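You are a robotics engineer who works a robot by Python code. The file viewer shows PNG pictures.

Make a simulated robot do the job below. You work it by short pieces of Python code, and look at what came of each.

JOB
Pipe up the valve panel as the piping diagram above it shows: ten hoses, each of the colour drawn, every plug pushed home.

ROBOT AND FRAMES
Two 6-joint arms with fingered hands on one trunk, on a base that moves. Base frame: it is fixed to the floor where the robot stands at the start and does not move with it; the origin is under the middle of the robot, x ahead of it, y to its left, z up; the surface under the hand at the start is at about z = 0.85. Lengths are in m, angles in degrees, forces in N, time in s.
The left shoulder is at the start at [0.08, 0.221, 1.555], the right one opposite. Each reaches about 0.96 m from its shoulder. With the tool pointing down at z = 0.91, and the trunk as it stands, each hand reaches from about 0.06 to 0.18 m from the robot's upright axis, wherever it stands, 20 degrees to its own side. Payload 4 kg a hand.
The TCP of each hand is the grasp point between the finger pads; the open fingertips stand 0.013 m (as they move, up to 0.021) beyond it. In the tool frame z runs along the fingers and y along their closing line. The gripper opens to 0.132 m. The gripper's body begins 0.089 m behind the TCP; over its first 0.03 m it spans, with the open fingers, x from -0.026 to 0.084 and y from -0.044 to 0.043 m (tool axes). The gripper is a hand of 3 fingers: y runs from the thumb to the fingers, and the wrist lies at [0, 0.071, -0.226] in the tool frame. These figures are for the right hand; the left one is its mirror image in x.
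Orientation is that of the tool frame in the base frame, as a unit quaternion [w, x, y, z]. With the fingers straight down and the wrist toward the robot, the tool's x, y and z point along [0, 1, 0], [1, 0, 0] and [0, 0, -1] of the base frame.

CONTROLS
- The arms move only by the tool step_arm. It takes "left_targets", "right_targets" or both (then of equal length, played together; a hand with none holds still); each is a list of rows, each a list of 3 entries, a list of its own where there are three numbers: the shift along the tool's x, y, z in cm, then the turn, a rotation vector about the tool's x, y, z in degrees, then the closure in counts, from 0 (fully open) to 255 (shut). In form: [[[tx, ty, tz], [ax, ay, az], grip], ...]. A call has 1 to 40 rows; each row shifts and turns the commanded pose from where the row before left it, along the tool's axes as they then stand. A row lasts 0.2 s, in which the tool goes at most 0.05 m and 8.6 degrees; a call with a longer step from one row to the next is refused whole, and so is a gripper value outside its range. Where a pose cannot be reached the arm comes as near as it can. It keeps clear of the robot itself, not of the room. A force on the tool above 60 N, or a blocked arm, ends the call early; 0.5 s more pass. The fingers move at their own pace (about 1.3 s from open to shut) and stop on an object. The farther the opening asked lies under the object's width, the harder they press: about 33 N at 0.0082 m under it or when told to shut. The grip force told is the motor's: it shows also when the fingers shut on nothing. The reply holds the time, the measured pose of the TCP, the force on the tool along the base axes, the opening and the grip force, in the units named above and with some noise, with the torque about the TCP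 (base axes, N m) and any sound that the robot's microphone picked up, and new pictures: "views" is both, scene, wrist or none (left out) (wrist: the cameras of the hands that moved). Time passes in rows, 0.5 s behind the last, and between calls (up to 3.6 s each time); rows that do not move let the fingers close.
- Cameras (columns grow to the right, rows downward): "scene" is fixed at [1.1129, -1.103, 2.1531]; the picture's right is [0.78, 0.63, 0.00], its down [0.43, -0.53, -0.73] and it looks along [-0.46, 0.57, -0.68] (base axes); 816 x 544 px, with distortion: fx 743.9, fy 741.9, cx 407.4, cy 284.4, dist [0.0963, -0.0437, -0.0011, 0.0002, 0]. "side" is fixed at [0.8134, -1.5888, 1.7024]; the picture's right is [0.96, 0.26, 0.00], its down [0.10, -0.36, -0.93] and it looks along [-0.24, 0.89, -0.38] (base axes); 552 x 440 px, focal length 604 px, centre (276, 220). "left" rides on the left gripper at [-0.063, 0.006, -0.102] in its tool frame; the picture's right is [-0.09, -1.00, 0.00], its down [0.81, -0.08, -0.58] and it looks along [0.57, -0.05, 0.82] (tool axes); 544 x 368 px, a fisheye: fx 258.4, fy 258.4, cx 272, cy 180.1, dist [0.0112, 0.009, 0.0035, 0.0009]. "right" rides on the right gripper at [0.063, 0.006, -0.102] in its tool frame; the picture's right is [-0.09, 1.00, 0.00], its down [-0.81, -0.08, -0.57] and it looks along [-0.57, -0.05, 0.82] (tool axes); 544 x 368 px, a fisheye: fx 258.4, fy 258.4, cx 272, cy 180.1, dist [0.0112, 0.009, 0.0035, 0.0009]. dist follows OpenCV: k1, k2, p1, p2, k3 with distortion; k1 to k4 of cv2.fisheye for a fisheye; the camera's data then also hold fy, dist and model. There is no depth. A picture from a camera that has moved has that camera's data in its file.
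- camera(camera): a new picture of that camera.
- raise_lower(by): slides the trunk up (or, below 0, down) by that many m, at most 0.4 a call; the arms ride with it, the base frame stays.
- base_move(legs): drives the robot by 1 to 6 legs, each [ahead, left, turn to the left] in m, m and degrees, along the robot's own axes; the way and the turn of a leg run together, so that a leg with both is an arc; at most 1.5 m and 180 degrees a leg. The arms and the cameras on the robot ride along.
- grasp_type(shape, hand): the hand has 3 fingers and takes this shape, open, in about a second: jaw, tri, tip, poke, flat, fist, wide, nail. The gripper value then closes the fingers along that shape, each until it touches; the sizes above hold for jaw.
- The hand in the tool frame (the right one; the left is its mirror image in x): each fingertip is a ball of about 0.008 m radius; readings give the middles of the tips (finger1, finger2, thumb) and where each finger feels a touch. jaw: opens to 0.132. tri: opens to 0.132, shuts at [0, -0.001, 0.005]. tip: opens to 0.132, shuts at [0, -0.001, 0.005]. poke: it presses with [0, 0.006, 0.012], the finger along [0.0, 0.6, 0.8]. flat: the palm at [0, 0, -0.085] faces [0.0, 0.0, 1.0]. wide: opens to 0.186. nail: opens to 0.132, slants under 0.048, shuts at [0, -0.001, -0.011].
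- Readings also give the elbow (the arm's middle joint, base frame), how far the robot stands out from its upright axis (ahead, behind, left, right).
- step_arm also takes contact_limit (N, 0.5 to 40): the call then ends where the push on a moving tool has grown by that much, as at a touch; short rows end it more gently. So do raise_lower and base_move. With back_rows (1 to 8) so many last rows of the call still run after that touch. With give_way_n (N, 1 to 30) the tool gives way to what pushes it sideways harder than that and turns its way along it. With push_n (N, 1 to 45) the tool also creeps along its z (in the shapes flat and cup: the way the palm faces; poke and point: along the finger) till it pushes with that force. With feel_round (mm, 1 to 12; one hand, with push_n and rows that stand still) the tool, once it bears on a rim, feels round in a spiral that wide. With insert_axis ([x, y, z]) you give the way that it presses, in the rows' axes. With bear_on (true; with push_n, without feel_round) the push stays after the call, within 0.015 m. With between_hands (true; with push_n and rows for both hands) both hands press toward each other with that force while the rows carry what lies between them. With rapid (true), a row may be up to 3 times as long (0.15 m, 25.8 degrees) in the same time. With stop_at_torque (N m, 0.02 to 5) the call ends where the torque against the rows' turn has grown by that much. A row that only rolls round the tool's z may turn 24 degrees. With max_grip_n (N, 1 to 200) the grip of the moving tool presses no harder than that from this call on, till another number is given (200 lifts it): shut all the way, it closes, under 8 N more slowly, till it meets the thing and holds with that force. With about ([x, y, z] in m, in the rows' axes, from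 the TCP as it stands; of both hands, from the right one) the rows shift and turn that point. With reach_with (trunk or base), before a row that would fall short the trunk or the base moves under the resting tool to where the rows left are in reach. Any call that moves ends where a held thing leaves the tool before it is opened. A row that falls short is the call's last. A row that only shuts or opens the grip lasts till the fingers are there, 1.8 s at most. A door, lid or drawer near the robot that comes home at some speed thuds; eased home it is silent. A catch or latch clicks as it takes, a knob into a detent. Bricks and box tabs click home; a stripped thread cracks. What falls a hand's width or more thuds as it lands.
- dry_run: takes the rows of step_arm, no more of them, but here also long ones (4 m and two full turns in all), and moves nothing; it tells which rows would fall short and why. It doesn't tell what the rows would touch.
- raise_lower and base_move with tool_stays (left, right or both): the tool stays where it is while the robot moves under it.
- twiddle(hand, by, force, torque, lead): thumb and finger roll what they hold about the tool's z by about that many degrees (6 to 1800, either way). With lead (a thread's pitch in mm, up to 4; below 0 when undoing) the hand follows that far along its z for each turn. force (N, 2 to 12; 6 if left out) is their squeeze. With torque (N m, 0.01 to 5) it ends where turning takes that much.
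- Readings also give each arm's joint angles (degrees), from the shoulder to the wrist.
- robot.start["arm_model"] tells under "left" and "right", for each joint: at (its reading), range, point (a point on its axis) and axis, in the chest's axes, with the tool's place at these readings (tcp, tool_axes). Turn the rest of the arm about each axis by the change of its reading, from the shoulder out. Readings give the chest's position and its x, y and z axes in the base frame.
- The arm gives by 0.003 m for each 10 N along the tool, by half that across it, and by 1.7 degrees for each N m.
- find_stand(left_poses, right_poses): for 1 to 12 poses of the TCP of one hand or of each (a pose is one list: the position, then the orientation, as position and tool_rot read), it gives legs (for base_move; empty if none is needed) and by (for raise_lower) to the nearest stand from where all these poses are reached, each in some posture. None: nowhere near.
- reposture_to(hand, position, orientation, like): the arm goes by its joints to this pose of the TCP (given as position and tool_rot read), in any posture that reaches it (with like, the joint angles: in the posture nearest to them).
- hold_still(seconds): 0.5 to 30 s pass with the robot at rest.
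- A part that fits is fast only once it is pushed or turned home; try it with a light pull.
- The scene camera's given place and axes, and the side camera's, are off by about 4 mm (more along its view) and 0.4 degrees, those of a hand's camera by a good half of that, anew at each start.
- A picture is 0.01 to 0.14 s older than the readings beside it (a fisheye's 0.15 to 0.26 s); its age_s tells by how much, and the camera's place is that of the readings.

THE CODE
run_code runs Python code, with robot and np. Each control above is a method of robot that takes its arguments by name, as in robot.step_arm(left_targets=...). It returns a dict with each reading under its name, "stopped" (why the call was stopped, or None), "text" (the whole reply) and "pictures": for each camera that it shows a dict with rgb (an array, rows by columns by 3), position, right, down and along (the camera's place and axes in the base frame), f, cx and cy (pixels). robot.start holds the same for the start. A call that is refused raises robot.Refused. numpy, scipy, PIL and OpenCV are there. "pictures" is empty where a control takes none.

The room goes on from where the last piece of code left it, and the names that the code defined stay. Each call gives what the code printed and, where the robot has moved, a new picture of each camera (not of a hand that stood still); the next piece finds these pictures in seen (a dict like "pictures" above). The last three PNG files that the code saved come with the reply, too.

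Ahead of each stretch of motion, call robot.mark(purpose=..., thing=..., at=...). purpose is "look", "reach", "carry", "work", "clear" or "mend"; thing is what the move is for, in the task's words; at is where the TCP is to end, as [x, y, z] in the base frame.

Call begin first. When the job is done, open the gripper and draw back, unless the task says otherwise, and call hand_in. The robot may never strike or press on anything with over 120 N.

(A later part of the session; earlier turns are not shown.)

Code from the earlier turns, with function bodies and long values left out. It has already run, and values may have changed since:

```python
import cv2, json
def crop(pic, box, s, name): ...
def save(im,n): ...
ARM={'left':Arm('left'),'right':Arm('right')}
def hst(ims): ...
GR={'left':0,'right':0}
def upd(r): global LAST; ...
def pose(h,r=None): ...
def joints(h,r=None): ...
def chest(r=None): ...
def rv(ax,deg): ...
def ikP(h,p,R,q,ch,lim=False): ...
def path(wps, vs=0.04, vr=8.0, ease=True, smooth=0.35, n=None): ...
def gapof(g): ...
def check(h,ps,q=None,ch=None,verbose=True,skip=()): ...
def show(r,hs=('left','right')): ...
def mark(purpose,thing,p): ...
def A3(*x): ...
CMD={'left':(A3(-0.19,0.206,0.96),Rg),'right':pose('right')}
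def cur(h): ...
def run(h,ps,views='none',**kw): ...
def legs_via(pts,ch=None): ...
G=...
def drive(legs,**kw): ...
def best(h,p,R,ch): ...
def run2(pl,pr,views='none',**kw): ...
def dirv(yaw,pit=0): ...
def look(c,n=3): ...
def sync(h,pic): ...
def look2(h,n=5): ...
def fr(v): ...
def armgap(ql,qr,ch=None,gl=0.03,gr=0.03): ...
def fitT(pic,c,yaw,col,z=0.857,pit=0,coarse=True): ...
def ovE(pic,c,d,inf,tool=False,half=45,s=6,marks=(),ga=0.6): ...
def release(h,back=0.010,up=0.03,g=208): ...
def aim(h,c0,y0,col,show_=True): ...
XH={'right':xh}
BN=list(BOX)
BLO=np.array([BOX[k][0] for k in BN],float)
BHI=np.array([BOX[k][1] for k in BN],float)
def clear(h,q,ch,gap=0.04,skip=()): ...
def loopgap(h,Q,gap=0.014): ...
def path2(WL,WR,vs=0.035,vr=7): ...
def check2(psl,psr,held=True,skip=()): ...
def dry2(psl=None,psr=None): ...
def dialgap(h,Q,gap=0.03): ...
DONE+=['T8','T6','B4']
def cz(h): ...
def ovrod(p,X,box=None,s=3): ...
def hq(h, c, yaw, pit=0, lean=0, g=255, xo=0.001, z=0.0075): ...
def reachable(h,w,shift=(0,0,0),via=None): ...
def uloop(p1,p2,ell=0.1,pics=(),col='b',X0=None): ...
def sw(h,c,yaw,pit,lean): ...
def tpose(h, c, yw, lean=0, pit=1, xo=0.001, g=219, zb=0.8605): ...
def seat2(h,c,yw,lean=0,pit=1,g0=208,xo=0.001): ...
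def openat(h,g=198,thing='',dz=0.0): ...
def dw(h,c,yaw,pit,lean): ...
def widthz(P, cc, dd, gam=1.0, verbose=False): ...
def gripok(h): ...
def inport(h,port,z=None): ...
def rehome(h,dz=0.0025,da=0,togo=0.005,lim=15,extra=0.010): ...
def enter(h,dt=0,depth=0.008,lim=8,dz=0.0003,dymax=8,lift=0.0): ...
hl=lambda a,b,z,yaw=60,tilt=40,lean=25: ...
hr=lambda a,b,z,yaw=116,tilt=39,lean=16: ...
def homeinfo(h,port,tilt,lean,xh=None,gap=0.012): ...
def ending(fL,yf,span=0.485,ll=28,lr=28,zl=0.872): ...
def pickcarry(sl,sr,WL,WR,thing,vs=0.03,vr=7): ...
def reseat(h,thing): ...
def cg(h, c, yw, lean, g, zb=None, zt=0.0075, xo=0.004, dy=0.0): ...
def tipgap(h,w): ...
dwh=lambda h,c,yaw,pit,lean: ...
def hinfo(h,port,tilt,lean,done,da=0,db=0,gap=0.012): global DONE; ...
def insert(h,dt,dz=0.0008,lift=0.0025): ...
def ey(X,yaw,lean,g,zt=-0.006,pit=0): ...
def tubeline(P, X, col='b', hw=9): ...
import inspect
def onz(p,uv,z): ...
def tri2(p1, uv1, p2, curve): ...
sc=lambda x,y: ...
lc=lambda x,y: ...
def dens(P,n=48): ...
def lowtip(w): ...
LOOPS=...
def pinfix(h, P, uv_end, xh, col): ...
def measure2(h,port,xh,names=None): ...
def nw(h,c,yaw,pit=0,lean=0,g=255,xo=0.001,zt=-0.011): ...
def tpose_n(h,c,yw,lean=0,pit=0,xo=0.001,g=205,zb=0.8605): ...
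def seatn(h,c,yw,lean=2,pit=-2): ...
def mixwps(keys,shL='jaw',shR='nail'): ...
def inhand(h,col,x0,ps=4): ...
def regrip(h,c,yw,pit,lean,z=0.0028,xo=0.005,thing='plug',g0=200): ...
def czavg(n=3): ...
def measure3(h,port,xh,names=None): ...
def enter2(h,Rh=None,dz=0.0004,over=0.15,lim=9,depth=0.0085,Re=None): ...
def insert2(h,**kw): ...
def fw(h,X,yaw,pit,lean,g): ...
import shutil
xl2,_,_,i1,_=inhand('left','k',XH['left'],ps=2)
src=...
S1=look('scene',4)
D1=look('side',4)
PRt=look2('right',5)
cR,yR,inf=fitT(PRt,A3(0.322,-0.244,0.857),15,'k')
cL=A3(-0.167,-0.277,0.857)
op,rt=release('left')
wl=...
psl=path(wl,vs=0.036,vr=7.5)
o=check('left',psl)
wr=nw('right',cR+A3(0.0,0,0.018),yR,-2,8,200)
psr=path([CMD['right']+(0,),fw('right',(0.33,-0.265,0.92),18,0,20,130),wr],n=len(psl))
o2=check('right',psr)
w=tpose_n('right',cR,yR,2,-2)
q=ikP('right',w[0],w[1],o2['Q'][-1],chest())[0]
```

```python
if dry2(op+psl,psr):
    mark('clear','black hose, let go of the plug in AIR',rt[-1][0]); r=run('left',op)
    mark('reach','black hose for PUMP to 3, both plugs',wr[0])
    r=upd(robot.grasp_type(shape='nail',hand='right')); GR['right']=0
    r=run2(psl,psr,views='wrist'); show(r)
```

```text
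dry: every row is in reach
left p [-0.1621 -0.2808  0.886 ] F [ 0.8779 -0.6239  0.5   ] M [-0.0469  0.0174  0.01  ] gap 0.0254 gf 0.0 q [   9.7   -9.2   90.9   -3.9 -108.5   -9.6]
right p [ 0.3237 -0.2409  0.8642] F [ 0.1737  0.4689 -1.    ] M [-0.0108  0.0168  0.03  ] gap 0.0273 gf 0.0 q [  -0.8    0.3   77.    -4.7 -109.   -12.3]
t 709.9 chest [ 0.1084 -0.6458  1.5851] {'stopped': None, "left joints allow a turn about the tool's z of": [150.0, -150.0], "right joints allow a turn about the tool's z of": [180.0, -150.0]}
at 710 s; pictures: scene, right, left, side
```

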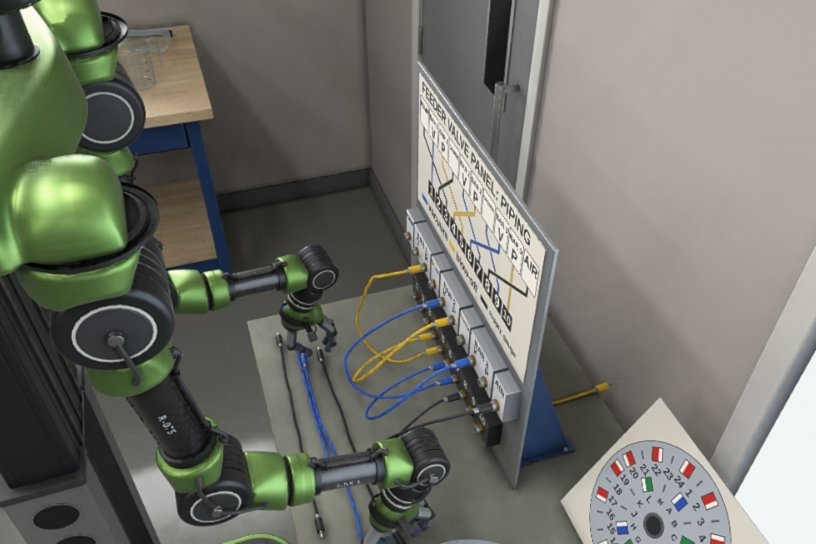

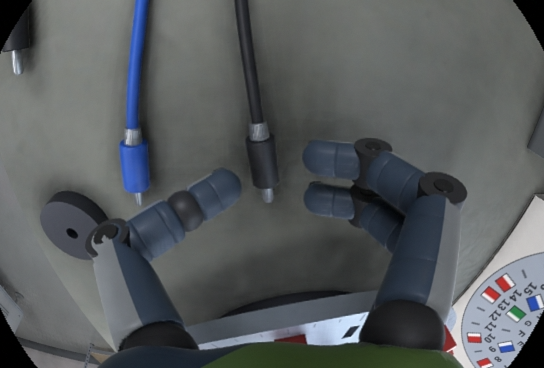

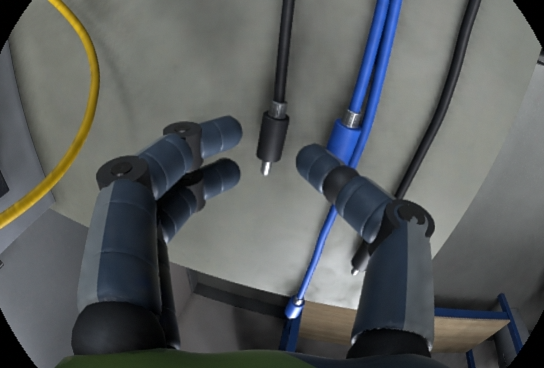

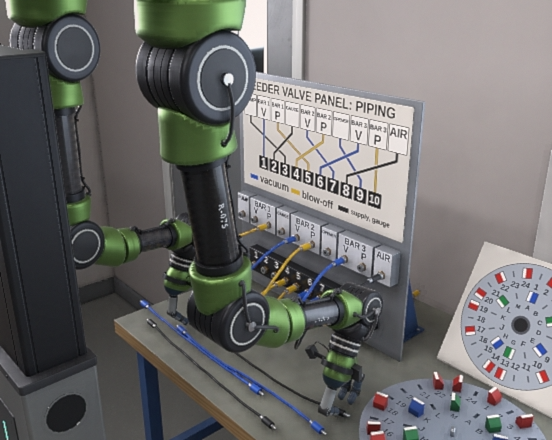

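```python
cL,yL,i1=aim('left',cL,180,'k'); cR,yR,i2=aim('right',cR,12,'k'); save(hst([i1,i2]),'a.png'); print('span',np.linalg.norm(cL-cR))
P=look2('left',3); print('L front edge',[np.round(onz(P,q,0.85),4) for q in [(445,250),(500,165)]])
sl=seat2('left',cL,yL,lean=4,g0=212); sr=seatn('right',cR,yR,2,-2)
n=max(len(sl),len(sr)); sl=[sl[0]]*(n-len(sl))+sl; sr=[sr[0]]*(n-len(sr))+sr
bL,bR=-0.4215,-0.4275
WL=[sw('left',cL+A3(0.001,0,0.007),yL,1,6),sw('left',A3(-0.172,-0.292,0.881),184,3,12),sw('left',A3(-0.198,-0.36,0.886),198,3,21),sw('left',A3(-0.217,-0.410,0.878),210,2,26),sw('left',A3(-0.2215,bL+0.0005,0.865),213,0,28),sw('left',A3(-0.222,bL,0.857),213,-2,28)]
WR=[nw('right',cR+A3(-0.001,0,0.010),yR-1,-1,6),nw('right',(0.310,-0.275,0.887),4,3,13),nw('right',(0.272,-0.355,0.893),-15,5,21),nw('right',(0.235,-0.414,0.884),-29,3,24),nw('right',(0.2255,bR+0.0005,0.867),-33,1,25),nw('right',(0.225,bR,0.8585),-33,-1,25)]
pl,pr=path2([sl[-1]]+WL,[sr[-1]]+WR,vs=0.026,vr=7); ol,orr=check2(sl+pl,sr+pr,held=False); print(len(pl),dry2(sl+pl,sr+pr))
print([round(float(np.linalg.norm((a[0]+a[1]@A3(0,0,0.006))-(b[0]+b[1]@A3(0,0,-0.012)))),3) for a,b in zip(pl,pr)],dialgap('right',orr['Q']))
```

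```text
left plug [-0.1611 -0.2756  0.857 ] 175.9 bloom 0.58 rms 0.16 tool [ 0.1 -1.7 28.7]
right plug [ 0.3214 -0.2448  0.857 ] 12.9 bloom -0.07 rms 0.2 tool [ 1.8 -4.9  6.3]
span 0.48351744981782907
L front edge [array([-0.2253, -0.4216,  0.85  ]), array([-0.1457, -0.4231,  0.85  ])]
left n 17 ikerr 0.0000 margin 1.1@1 [   6.   -2.   81.   -8. -114.  -11.] maxstep 6 clear 0.082 hand-table@16 end [ 40. -33. 103.   0. -82.  -8.]
right n 17 ikerr 0.0000 margin 3.2@0 [  -2.    5.   69.   -5. -112.  -12.] maxstep 10 clear 0.028 finger-weight@6 end [-44. -28.  98.  16. -73.  72.]
arms ((np.float64(0.208), 'elbow', 'wrist'), 16) loops (0.032, 'finger', 'h3', 1, array([-0.16 , -0.195,  0.93 ])) (0.003, 'wrist', 'h10', 3, array([ 0.242, -0.171,  1.056]))
left row max 2.1 cm 6.2 deg; right row max 2.4 cm 6.4 deg; 
dry: left hand would fall short: row 12, 13, 14, 15, 16, 17 (row 12: the arm would meet the robot's body; short by 0.004 m and 1.0 degrees; no clear posture reaches the last pose from here; it does with the base 0.1 m ahead and 0.0 to the left; it does with the tool turned by [-15.0, 0.0, 0.0] degrees about the base axes; with reach_with the robot looks for a place from which the rows are in reach)
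left fingertips at the last pose, as now bent (base frame): [[0.125, -0.407, 0.87], [0.101, -0.407, 0.869], [0.114, -0.446, 0.85]]
right fingertips at the last pose, as now bent (base frame): [[0.501, -0.653, 0.868], [0.51, -0.675, 0.868], [0.467, -0.681, 0.851]]
13 False
[0.48, 0.479, 0.48, 0.48, 0.477, 0.474, 0.47, 0.465, 0.459, 0.453, 0.447, 0.446, 0.446] (0.046, 'finger', 2)
at 710 s; pictures: scene, side, a.png
```

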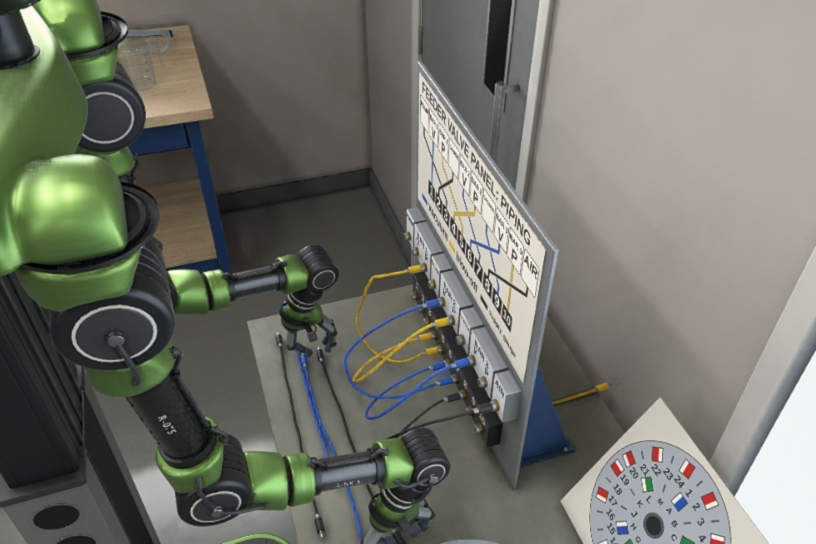

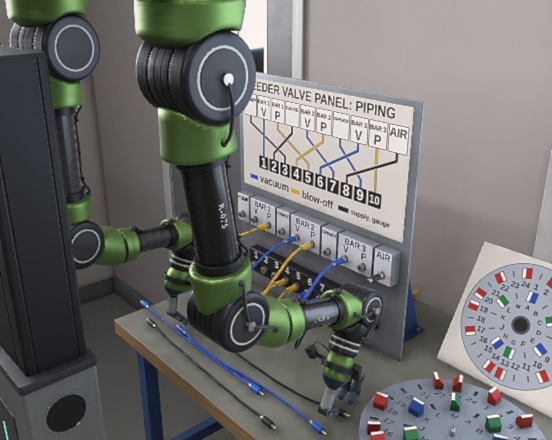

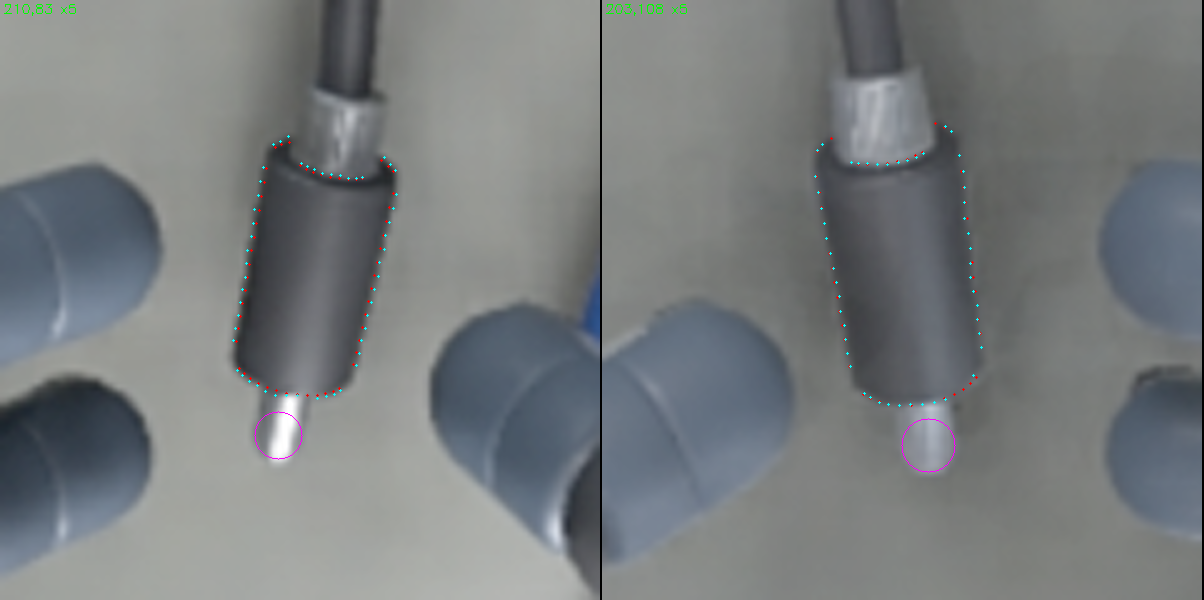

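```python
for a_ in (-0.222,-0.20,-0.18,-0.165):
    print(a_,[ (ln,reachable('left',dw('left',(a_,bL,0.857),213,-2,ln),via=[sw('left',A3(a_+0.02,-0.36,0.886),198,3,21)])) for ln in (20,24,28,32)])
for a_ in (0.247,0.267,0.282):
    w=dw('right',(a_,bR,0.857),-33,-2,28); q=ikP('right',w[0],w[1],orr['Q'][-1],chest())[0]; print(a_,reachable('right',w,via=[WR[2]]),ARM['right'].margin(q),clear('right',q,chest(),0.132,('table',)),clear('right',q,chest(),0.03,('table',)))
print(BLO[BN.index('weight')],BHI[BN.index('weight')])
```

```text
-0.222 [(20, 'body'), (24, 'body'), (28, 'body'), (32, 'body')]
-0.2 [(20, 'body'), (24, 'body'), (28, 'body'), (32, 'body')]
-0.18 [(20, 'body'), (24, 'body'), (28, 'body'), (32, 'body')]
-0.165 [(20, 'body'), (24, 'body'), (28, 'ok'), (32, 'ok')]
0.247 ok 34.626648190546156 (0.0474, 'tip', 'weight') (0.0706, 'finger', 'weight')
0.267 ok 32.81714732317887 (0.0275, 'tip', 'weight') (0.051, 'finger', 'weight')
0.282 ok 31.62963057699389 (0.0127, 'tip', 'weight') (0.0364, 'finger', 'weight')
[ 0.345 -0.4    0.85 ] [ 0.41  -0.335  0.885]
at 710 s; pictures: scene, side
```

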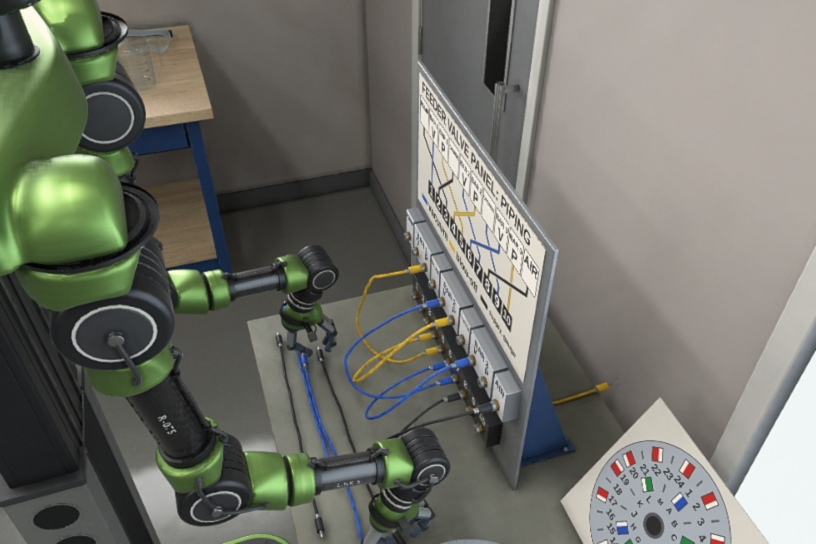

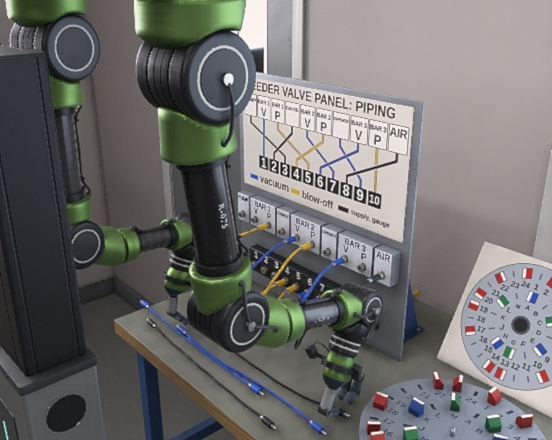

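```python
ch=chest()
for da,db in [(0,0),(-0.06,0),(-0.11,0),(-0.16,0),(-0.11,-0.03),(-0.16,-0.03)]:
    c2=(ch[0]+A3(da,db,0),ch[1]); o=[]
    for h,w in [('left',(sl[1][0],sl[1][1])),('right',sr[1][:2]),('left',dw('left',(-0.222,bL,0.857),213,-2,28)[:2]),('right',dw('right',(0.225,bR,0.857),-33,-2,28)[:2])]:
        q=best(h,w[0],w[1],c2); o.append(None if q is None else (int(ARM[h].margin(q)),int(q[0])))
    print(da,db,o,reachable('left',dw('left',(-0.222,bL,0.857),213,-2,28),shift=(-da,-db,0)),reachable('right',dw('right',(0.225,bR,0.857),-33,-2,28),shift=(-da,-db,0)))
XN={'left':np.array([5,0.5,3.0,-4,0.]),'right':np.array([-5.5,0,3.0,-4,0.])}
for da in (-0.11,-0.16,-0.21,-0.26,-0.31):
    print(round(ch[0][0]+da,2),'T1',[hinfo('right','T1',0,ln,DONE+['B3'],da) for ln in (12,22)],'B3',[hinfo('left','B3',6.5,ln,DONE,da) for ln in (37,)])
```

```text
0 0 [(1, 6), (3, -2), (33, 38), (36, -50)] body ok
-0.06 0 [(0, -3), (4, 6), (30, 13), (31, -32)] ok ok
-0.11 0 [(0, -11), (6, 13), (30, -11), (29, -8)] ok ok
-0.16 0 [(1, -19), (9, 20), (32, -33), (29, 18)] ok body
-0.11 -0.03 [(1, -10), (7, 12), (34, -9), (33, -6)] ok ok
-0.16 -0.03 [(2, -17), (10, 19), (36, -27), (33, 14)] ok ok
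-0.0 T1 [None, None] B3 [(40, 64, 0.0011, 'flange', 'T2')]
-0.05 T1 [None, (18, 37, -0.0008, 'wrist', 'panel')] B3 [(40, 62, 0.0011, 'flange', 'T2')]
-0.1 T1 [(11, 40, -0.0004, 'wrist', 'panel'), (13, 52, 0.0008, 'wrist', 'panel')] B3 [(41, 59, 0.0011, 'flange', 'T2')]
-0.15 T1 [(7, 54, 0.0015, 'wrist', 'panel'), (10, 63, 0.0023, 'wrist', 'panel')] B3 [(42, 54, 0.0011, 'flange', 'T2')]
-0.2 T1 [(5, 64, 0.0033, 'wrist', 'panel'), (8, 70, 0.004, 'wrist', 'panel')] B3 [(44, 47, 0.0009, 'wrist', 'topblk')]
at 710 s; pictures: scene, side
```

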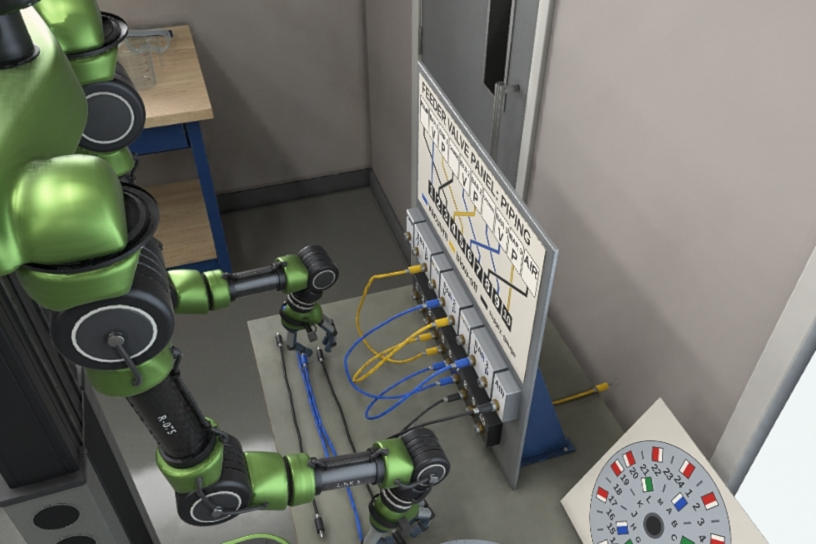

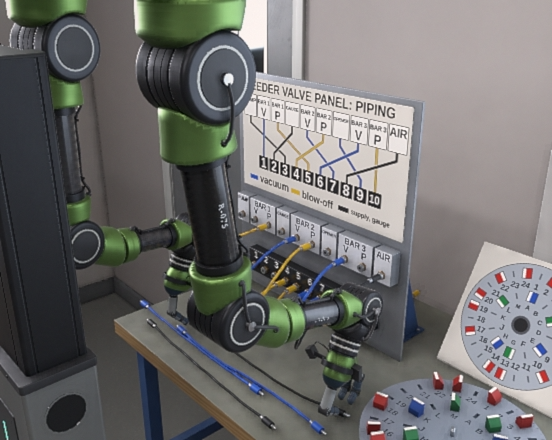

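```python
legs=legs_via([(-0.002,-0.647,90.0)]); print(legs)
mark('reach','black hose for PUMP to 3, both plugs',pose('right')[0]); r=drive(legs,tool_stays='both'); show(r)
```

```text
[[-0.001097197707127493, 0.11043789085384176, -0.08095441026841854]]
left p [-0.1615 -0.28    0.8863] F [0.1251 0.9134 0.    ] M [-0.0198 -0.0247  0.01  ] gap 0.0254 gf 0.0 q [ -10.7   -9.    90.6    5.9 -108.2   11.7]
right p [ 0.3247 -0.241   0.8636] F [-0.2466  0.198   0.8   ] M [ 0.0138 -0.003  -0.01  ] gap 0.0273 gf 0.0 q [  15.9    2.9   74.   -13.5 -106.   -29.1]
t 713.0 chest [-0.0002 -0.6465  1.5849] {'stopped': None}
at 713 s; pictures: scene, side
```

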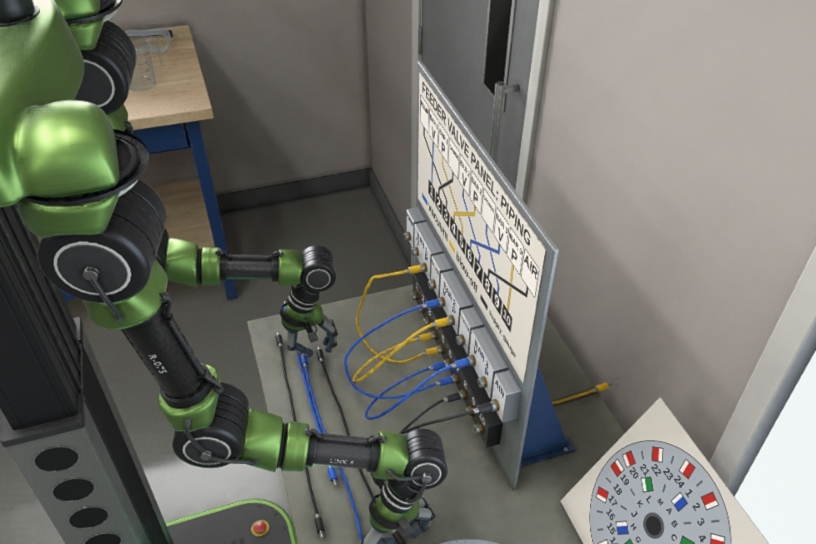

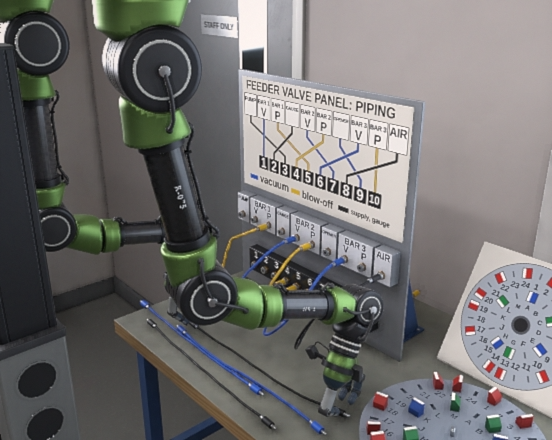

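```python
cL,yL,i1=aim('left',cL,yL,'k'); cR,yR,i2=aim('right',cR,yR,'k'); save(hst([i1,i2]),'a.png'); print('span',np.linalg.norm(cL-cR))
P=look2('left',3); print('L front edge',[np.round(onz(P,q,0.85),4) for q in [(445,250),(500,165)]]); crop(P,(272,60,544,368),2,'l.png')
p_,R_,g_=tpose('left',cL,yL,3.5,1,0.001); p8,R8,_=tpose('left',cL,yL,8,1,0.001); p6,R6,_=tpose('left',cL,yL,5.5,1,0.001)
sl=path([cur('left'),(p8+A3(0,0,0.009),R8,212)],vs=0.01,ease=False)+[(p6+A3(0,0,0.003),R6,216),(p_,R_,g_)]; sr=seatn('right',cR,yR,2,-2)
n=max(len(sl),len(sr)); sl=[sl[0]]*(n-len(sl))+sl; sr=[sr[0]]*(n-len(sr))+sr
WL[0]=sw('left',cL+A3(0.001,0,0.007),yL,1,7); WL[1]=sw('left',A3(-0.172,-0.292,0.881),184,3,14); WR[0]=nw('right',cR+A3(-0.001,0,0.010),yR-1,-1,6)
pl,pr=path2([sl[-1]]+WL,[sr[-1]]+WR,vs=0.026,vr=7); ol,orr=check2(sl+pl,sr+pr,held=False); print(len(pl),dry2(sl+pl,sr+pr))
```

```text
left plug [-0.1617 -0.2754  0.857 ] 175.9 bloom 0.56 rms 0.18 tool [ 1.6 -2.5 28.3]
right plug [ 0.3241 -0.2459  0.857 ] 12.8 bloom -0.09 rms 0.24 tool [ 2.3 -4.8  5.7]
span 0.4867599930403425
L front edge [array([-0.225 , -0.4202,  0.85  ]), array([-0.1454, -0.4219,  0.85  ])]
left n 17 ikerr 0.0000 margin 1.9@3 [ -11.   -1.   77.    4. -113.    8.] maxstep 6 clear 0.082 hand-table@16 end [-10. -37. 104.  10. -75.  40.]
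right n 17 ikerr 0.0000 margin 6.5@0 [  14.    7.   67.  -16. -109.  -28.] maxstep 10 clear 0.027 finger-weight@6 end [ -3. -34. 101.  10. -79.  33.]
arms ((np.float64(0.212), 'shoulder', 'shoulder'), 12) loops (0.033, 'finger', 'h3', 3, array([-0.157, -0.195,  0.923])) (0.004, 'wrist', 'h10', 3, array([ 0.244, -0.163,  1.06 ]))
left row max 2.1 cm 6.6 deg; right row max 2.4 cm 6.4 deg; 
dry: every row is in reach
13 True
at 713 s; pictures: scene, side, a.png, l.png
```

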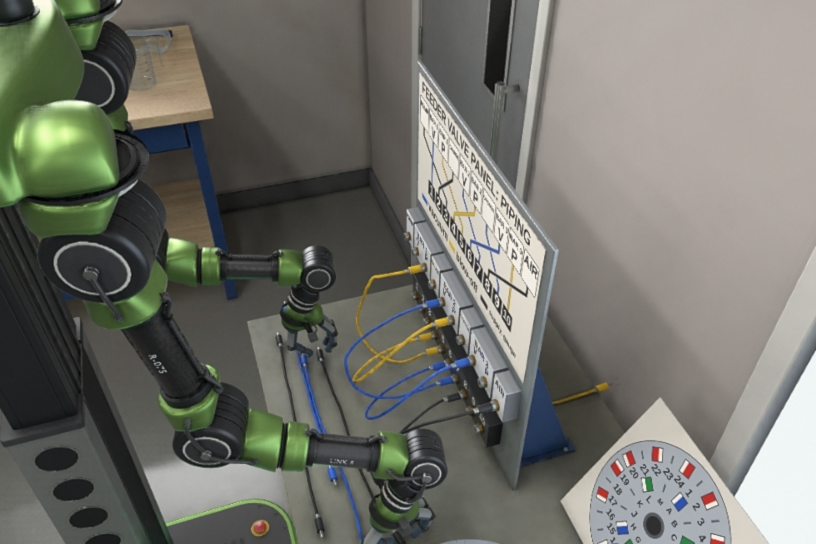

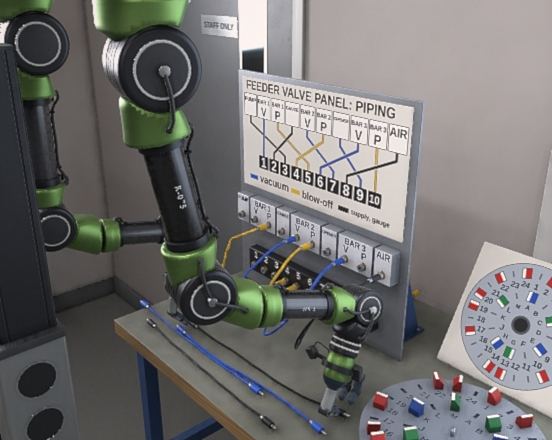

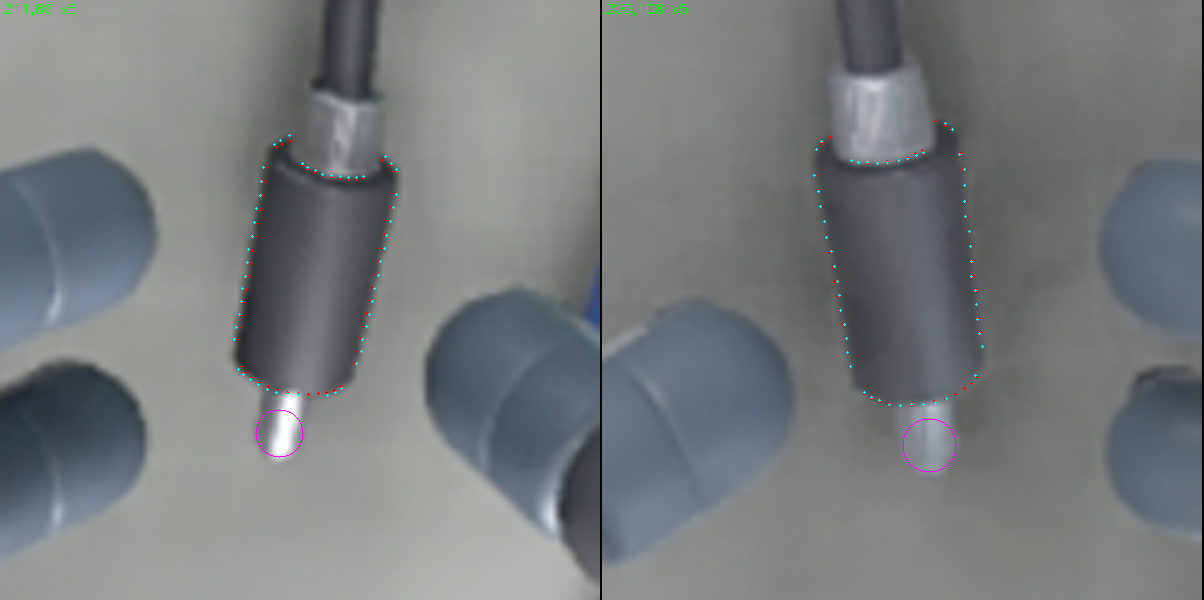

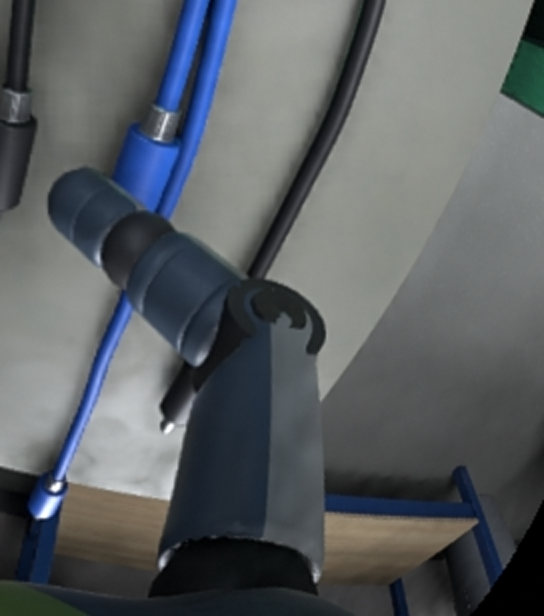

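```python
bL=-0.4232; WL[-2]=sw('left',A3(-0.2215,bL+0.0005,0.865),213,0,28); WL[-1]=sw('left',A3(-0.222,bL,0.857),213,-2,28)
r=pickcarry(sl,sr,WL,WR,'black hose for PUMP to 3',vs=0.026,vr=7)
```

```text
left gap 9.4 gf 7.9 tips [[12.0, 4.5], [12.2, 5.0], [-13.8, 3.7]] d [[-0.2, -6.8, 2.2], [-1.3, -6.5, 1.1], [-0.9, 4.0, 4.0]]  
right gap 11.7 gf 8.0 tips [[13.1, -11.8], [12.9, -11.3], [-13.0, -12.6]] d [[-0.7, -5.8, 0.3], [0.3, -5.7, -0.6], [-1.8, 5.5, 2.6]]  
wedge 29.4 11.9 [0.8618 0.8617 0.8613] [0.8596 0.8582 0.859 ]
left p [-0.2198 -0.4267  0.8633] F [-1.0983 -1.0647  4.7   ] M [ 0.0859 -0.0041  0.01  ] gap 0.0089 gf 7.9 q [-10.7 -37.4 104.4  10.1 -74.1  40.1]
right p [ 0.228  -0.4233  0.8498] F [1.5616 0.5305 3.    ] M [-0.0108  0.0168  0.01  ] gap 0.0114 gf 8.2 q [ -2.2 -34.2 100.8   9.8 -78.5  32. ]
t 720.3 chest [-0.0029 -0.6499  1.5852] {'stopped': None, 'left_touch': [[-0.0117, 0.0067, 0.0055], [0.0109, 0.0058, 0.007], [0.0005, -0.0074, 0.0047]], 'right_touch': [[0.0108, 0.0068, -0.0117], [-0.011, 0.0053, -0.0114], [-0.0008, -0.0069, -0.0108]], "left joints allow a turn about the tool's z of": [220.0, -40.0], "right joints allow a turn about the tool's z of": [30.0, -230.0]}
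left gap 8.9 gf 7.9 tips [[12.3, 4.9], [11.9, 5.8], [-13.8, 3.7]] d [[-0.4, -5.6, 0.6], [-1.4, -6.1, 1.2], [1.1, 6.4, 1.0]]  
right gap 11.4 gf 8.2 tips [[12.8, -11.8], [11.2, -11.7], [-13.5, -12.5]] d [[-1.1, -6.0, 0.1], [1.0, -5.9, 0.3], [-1.0, 6.6, 1.7]]  
8.751502789234273 8.1884376322561
at 720 s; pictures: scene, right, left, side
```

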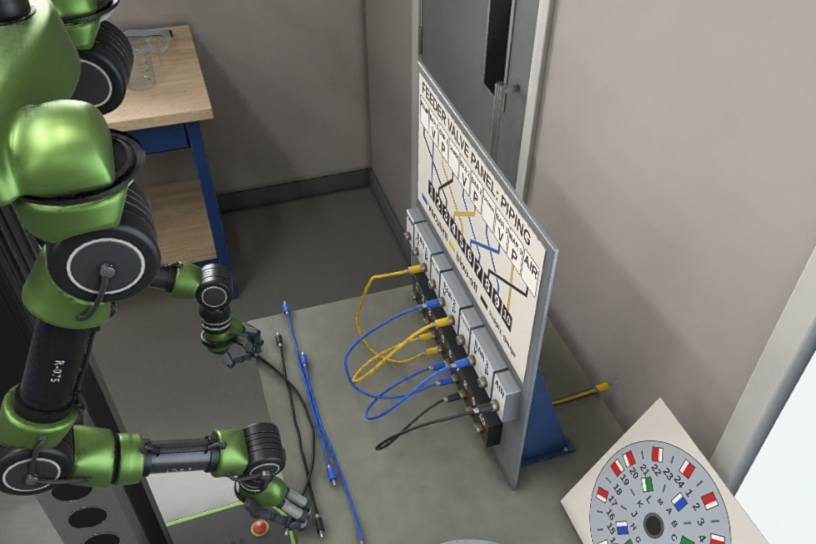

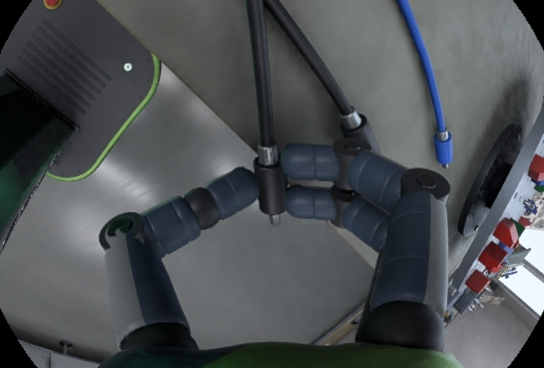

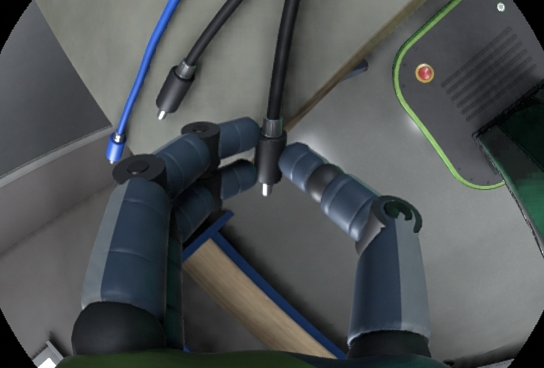

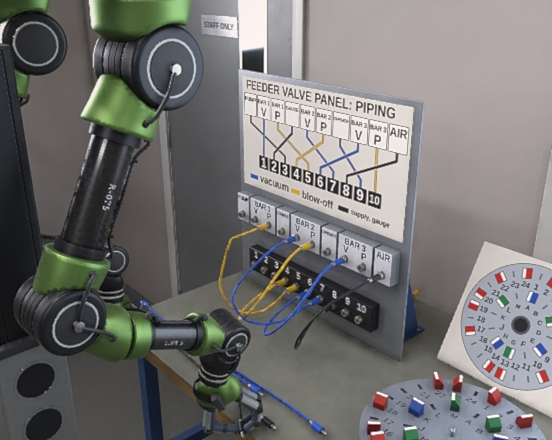

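```python
xl,cl_,il,i1,PL=inhand('left','k',[0,-0.5,5.5,0,0]); xr,cr_,ir,i2,PR=inhand('right','k',[0,0,-11.3,0,0])
print('L edge',[np.round(onz(PL,q,0.85),4) for q in [(300,111),(350,62)]],'R edge',[np.round(onz(PR,q,0.85),4) for q in [(180,79),(245,146)]])
save(hst([i1,i2]),'a.png'); save(hst([cv2.resize(G(PL['rgb'],0.7)[30:200,220:400],None,fx=4,fy=4),cv2.resize(G(PR['rgb'],0.7)[50:220,150:330],None,fx=4,fy=4)]),'b.png')
```

```text
left tool [-0.5 -0.2  5.5 -0.6  6.7] bloom 0.36 rms 0.44 plug [-0.2206 -0.4225  0.8591] yaw -149.8 pitch -8.6
right tool [ -0.6  -0.6 -11.2  -0.7  -0.2] bloom -0.11 rms 0.27 plug [ 0.2252 -0.4274  0.859 ] yaw -33.7 pitch -1.4
L edge [array([-0.1968, -0.4174,  0.85  ]), array([-0.1642, -0.4179,  0.85  ])] R edge [array([ 0.1667, -0.4217,  0.85  ]), array([ 0.207 , -0.4234,  0.85  ])]
at 720 s; pictures: a.png, b.png
```

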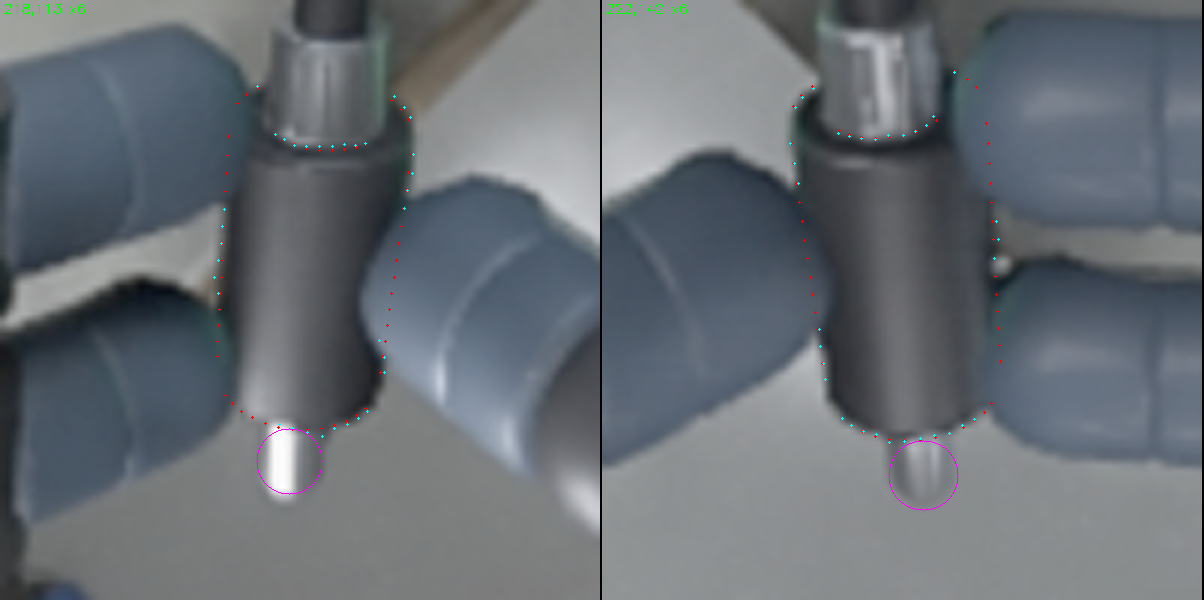

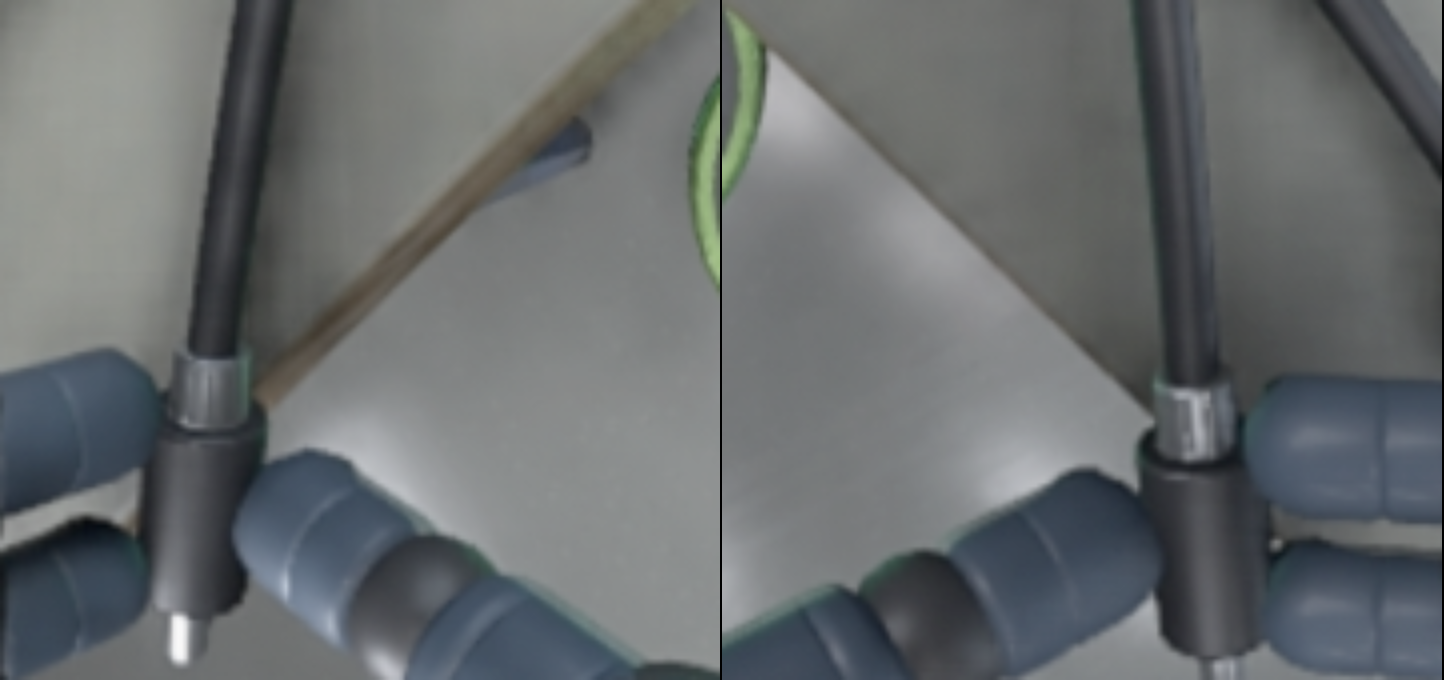

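```python
def freefit(h,c0,yw0,col,z,pits=(3,0,-3,-6,-9,-12,-16),P=None,coarse=True):
    P=P or look2(h,5); sync(h,P); c,yw,inf=fitT(P,c0,yw0,col,z=z,pit=-4,coarse=coarse); res=[]
    for pt in pits:
        c_,y_,inf=fitT(P,c,yw,col,z=z,pit=pt,coarse=False); res.append((inf['rms'],pt,c_,y_,inf))
    print([(x[1],x[0],x[4]['bloom']) for x in res]); _,pt,c,yw,inf=min(res,key=lambda x:x[0])
    print(h,'plug',c,'yaw %.1f pit %d'%(yw,pt),'bloom',inf['bloom'],'tool',np.round(P['tcp'][1].T@(c-P['tcp'][0])*1000,1))
    return c,yw,pt,ovE(P,c,dirv(yw,pt),inf,half=50,s=6)
h='left'; op=openat(h,202,'black hose, left plug',dz=0.0008); op=[(p+A3(0,0.0018,0),R,g) for p,R,g in op]
r=run(h,[(op[0][0],op[0][1],255)]*2+op); show(r,(h,))
c,yw,pt,im=freefit(h,cl_+A3(0,0.0018,0),210,'k',0.8575); save(im,'a.png')
```

```text
left p [-0.2195 -0.4223  0.8652] F [-0.0542  0.0841  0.3   ] M [0.0198 0.0247 0.01  ] gap 0.0268 gf 0.1 q [-10.1 -37.  104.5  10.  -74.9  39.5]
t 723.1 chest [-0.0022 -0.6501  1.5847] {'stopped': None, 'left_mean force': [-0.15, -0.19, 0.18], 'right_mean force': [1.04, -0.48, 3.84], 'right_touch': [[0.0102, 0.0069, -0.011], [-0.0105, 0.0074, -0.0109], [0.0006, -0.0066, -0.0118]], "left joints allow a turn about the tool's z of": [250.0, -40.0]}
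[(3, 0.35, np.float64(0.84)), (0, 0.63, np.float64(0.79)), (-3, 0.46, np.float64(0.83)), (-6, 0.22, np.float64(0.91)), (-9, 0.33, np.float64(1.06)), (-12, 0.61, np.float64(1.09)), (-16, 0.54, np.float64(0.96))]
left plug [-0.2228 -0.4216  0.8575] yaw 210.3 pit -6 bloom 0.91 tool [ 1.9 -1.7  8.2]
at 723 s; pictures: scene, left, side, a.png
```

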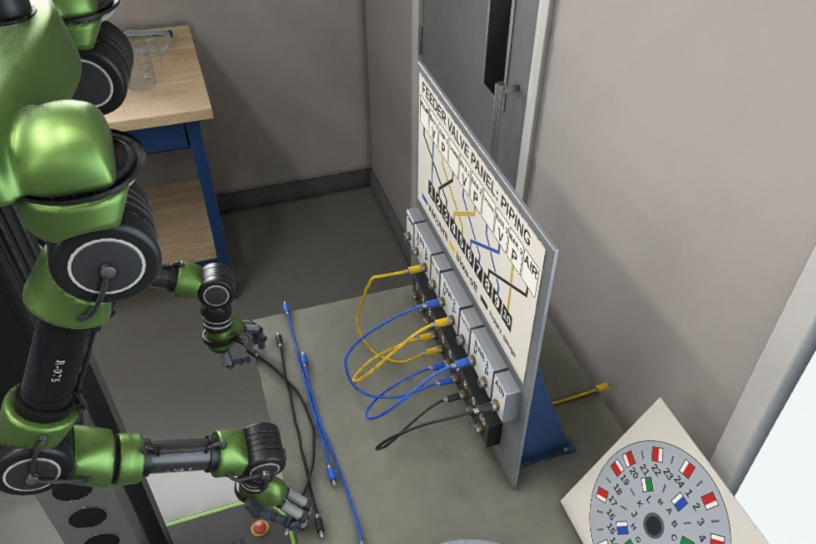

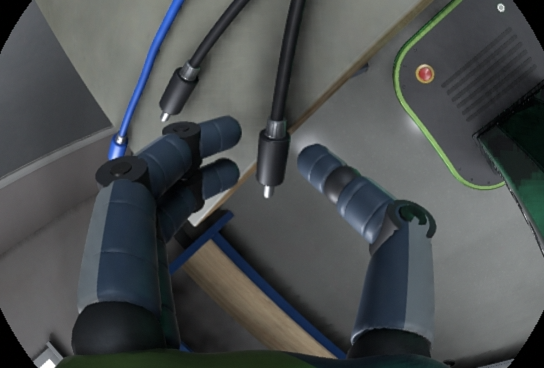

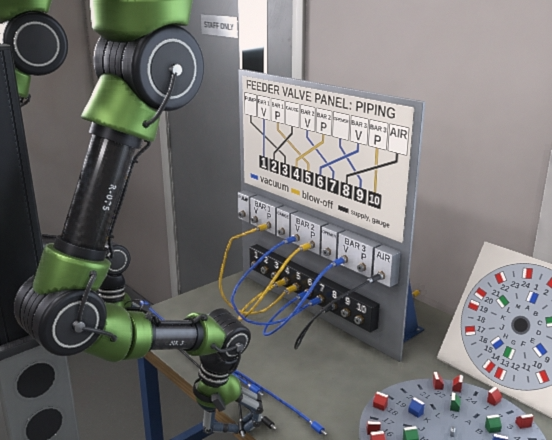

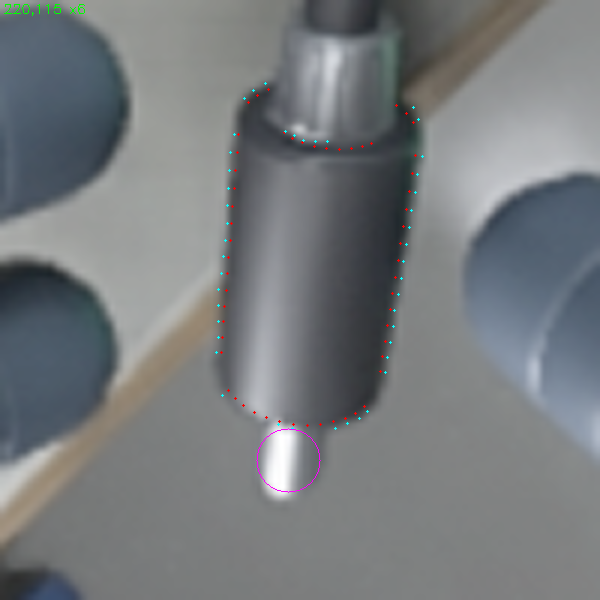

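```python
c,yw,pt,im=freefit('left',c,yw,'k',0.8586,pits=(-2,-4,-6),coarse=False)
r=regrip('left',c,yw+3,-3,29,z=0.0027,xo=0.005,thing='black hose, left plug',g0=202)
xl,cl_,il,i1,PL=inhand('left','k',[5,0,min(cz('left'),6),0,0]); save(hst([im,i1]),'a.png')
```

```text
[(-2, 0.55, np.float64(0.64)), (-4, 0.38, np.float64(0.67)), (-6, 0.22, np.float64(0.73))]
left plug [-0.222  -0.4217  0.8586] yaw 210.2 pit -6 bloom 0.73 tool [ 1.3 -1.7  7. ]
tipgap [16.2 17.5 10.4] [13.2 14.5  6.3] move [ 2.4  3.3 -3.9] 1.3
left gap 9.1 gf 12.1 tips [[11.4, 5.0], [12.4, 5.0], [-12.7, 4.0]] d [[3.2, -4.1, -0.4], [-1.9, -5.1, -1.0], [0.4, 5.7, -0.2]]  
cz 4.0 wedge -5 F [-0.6  0.3  0.9]
left tool [ 7.   0.3  4.1 -5.6  1.8] bloom 0.37 rms 0.37 plug [-0.2243 -0.4217  0.8572] yaw -142.6 pitch -7.4
at 726 s; pictures: scene, left, side, a.png
```

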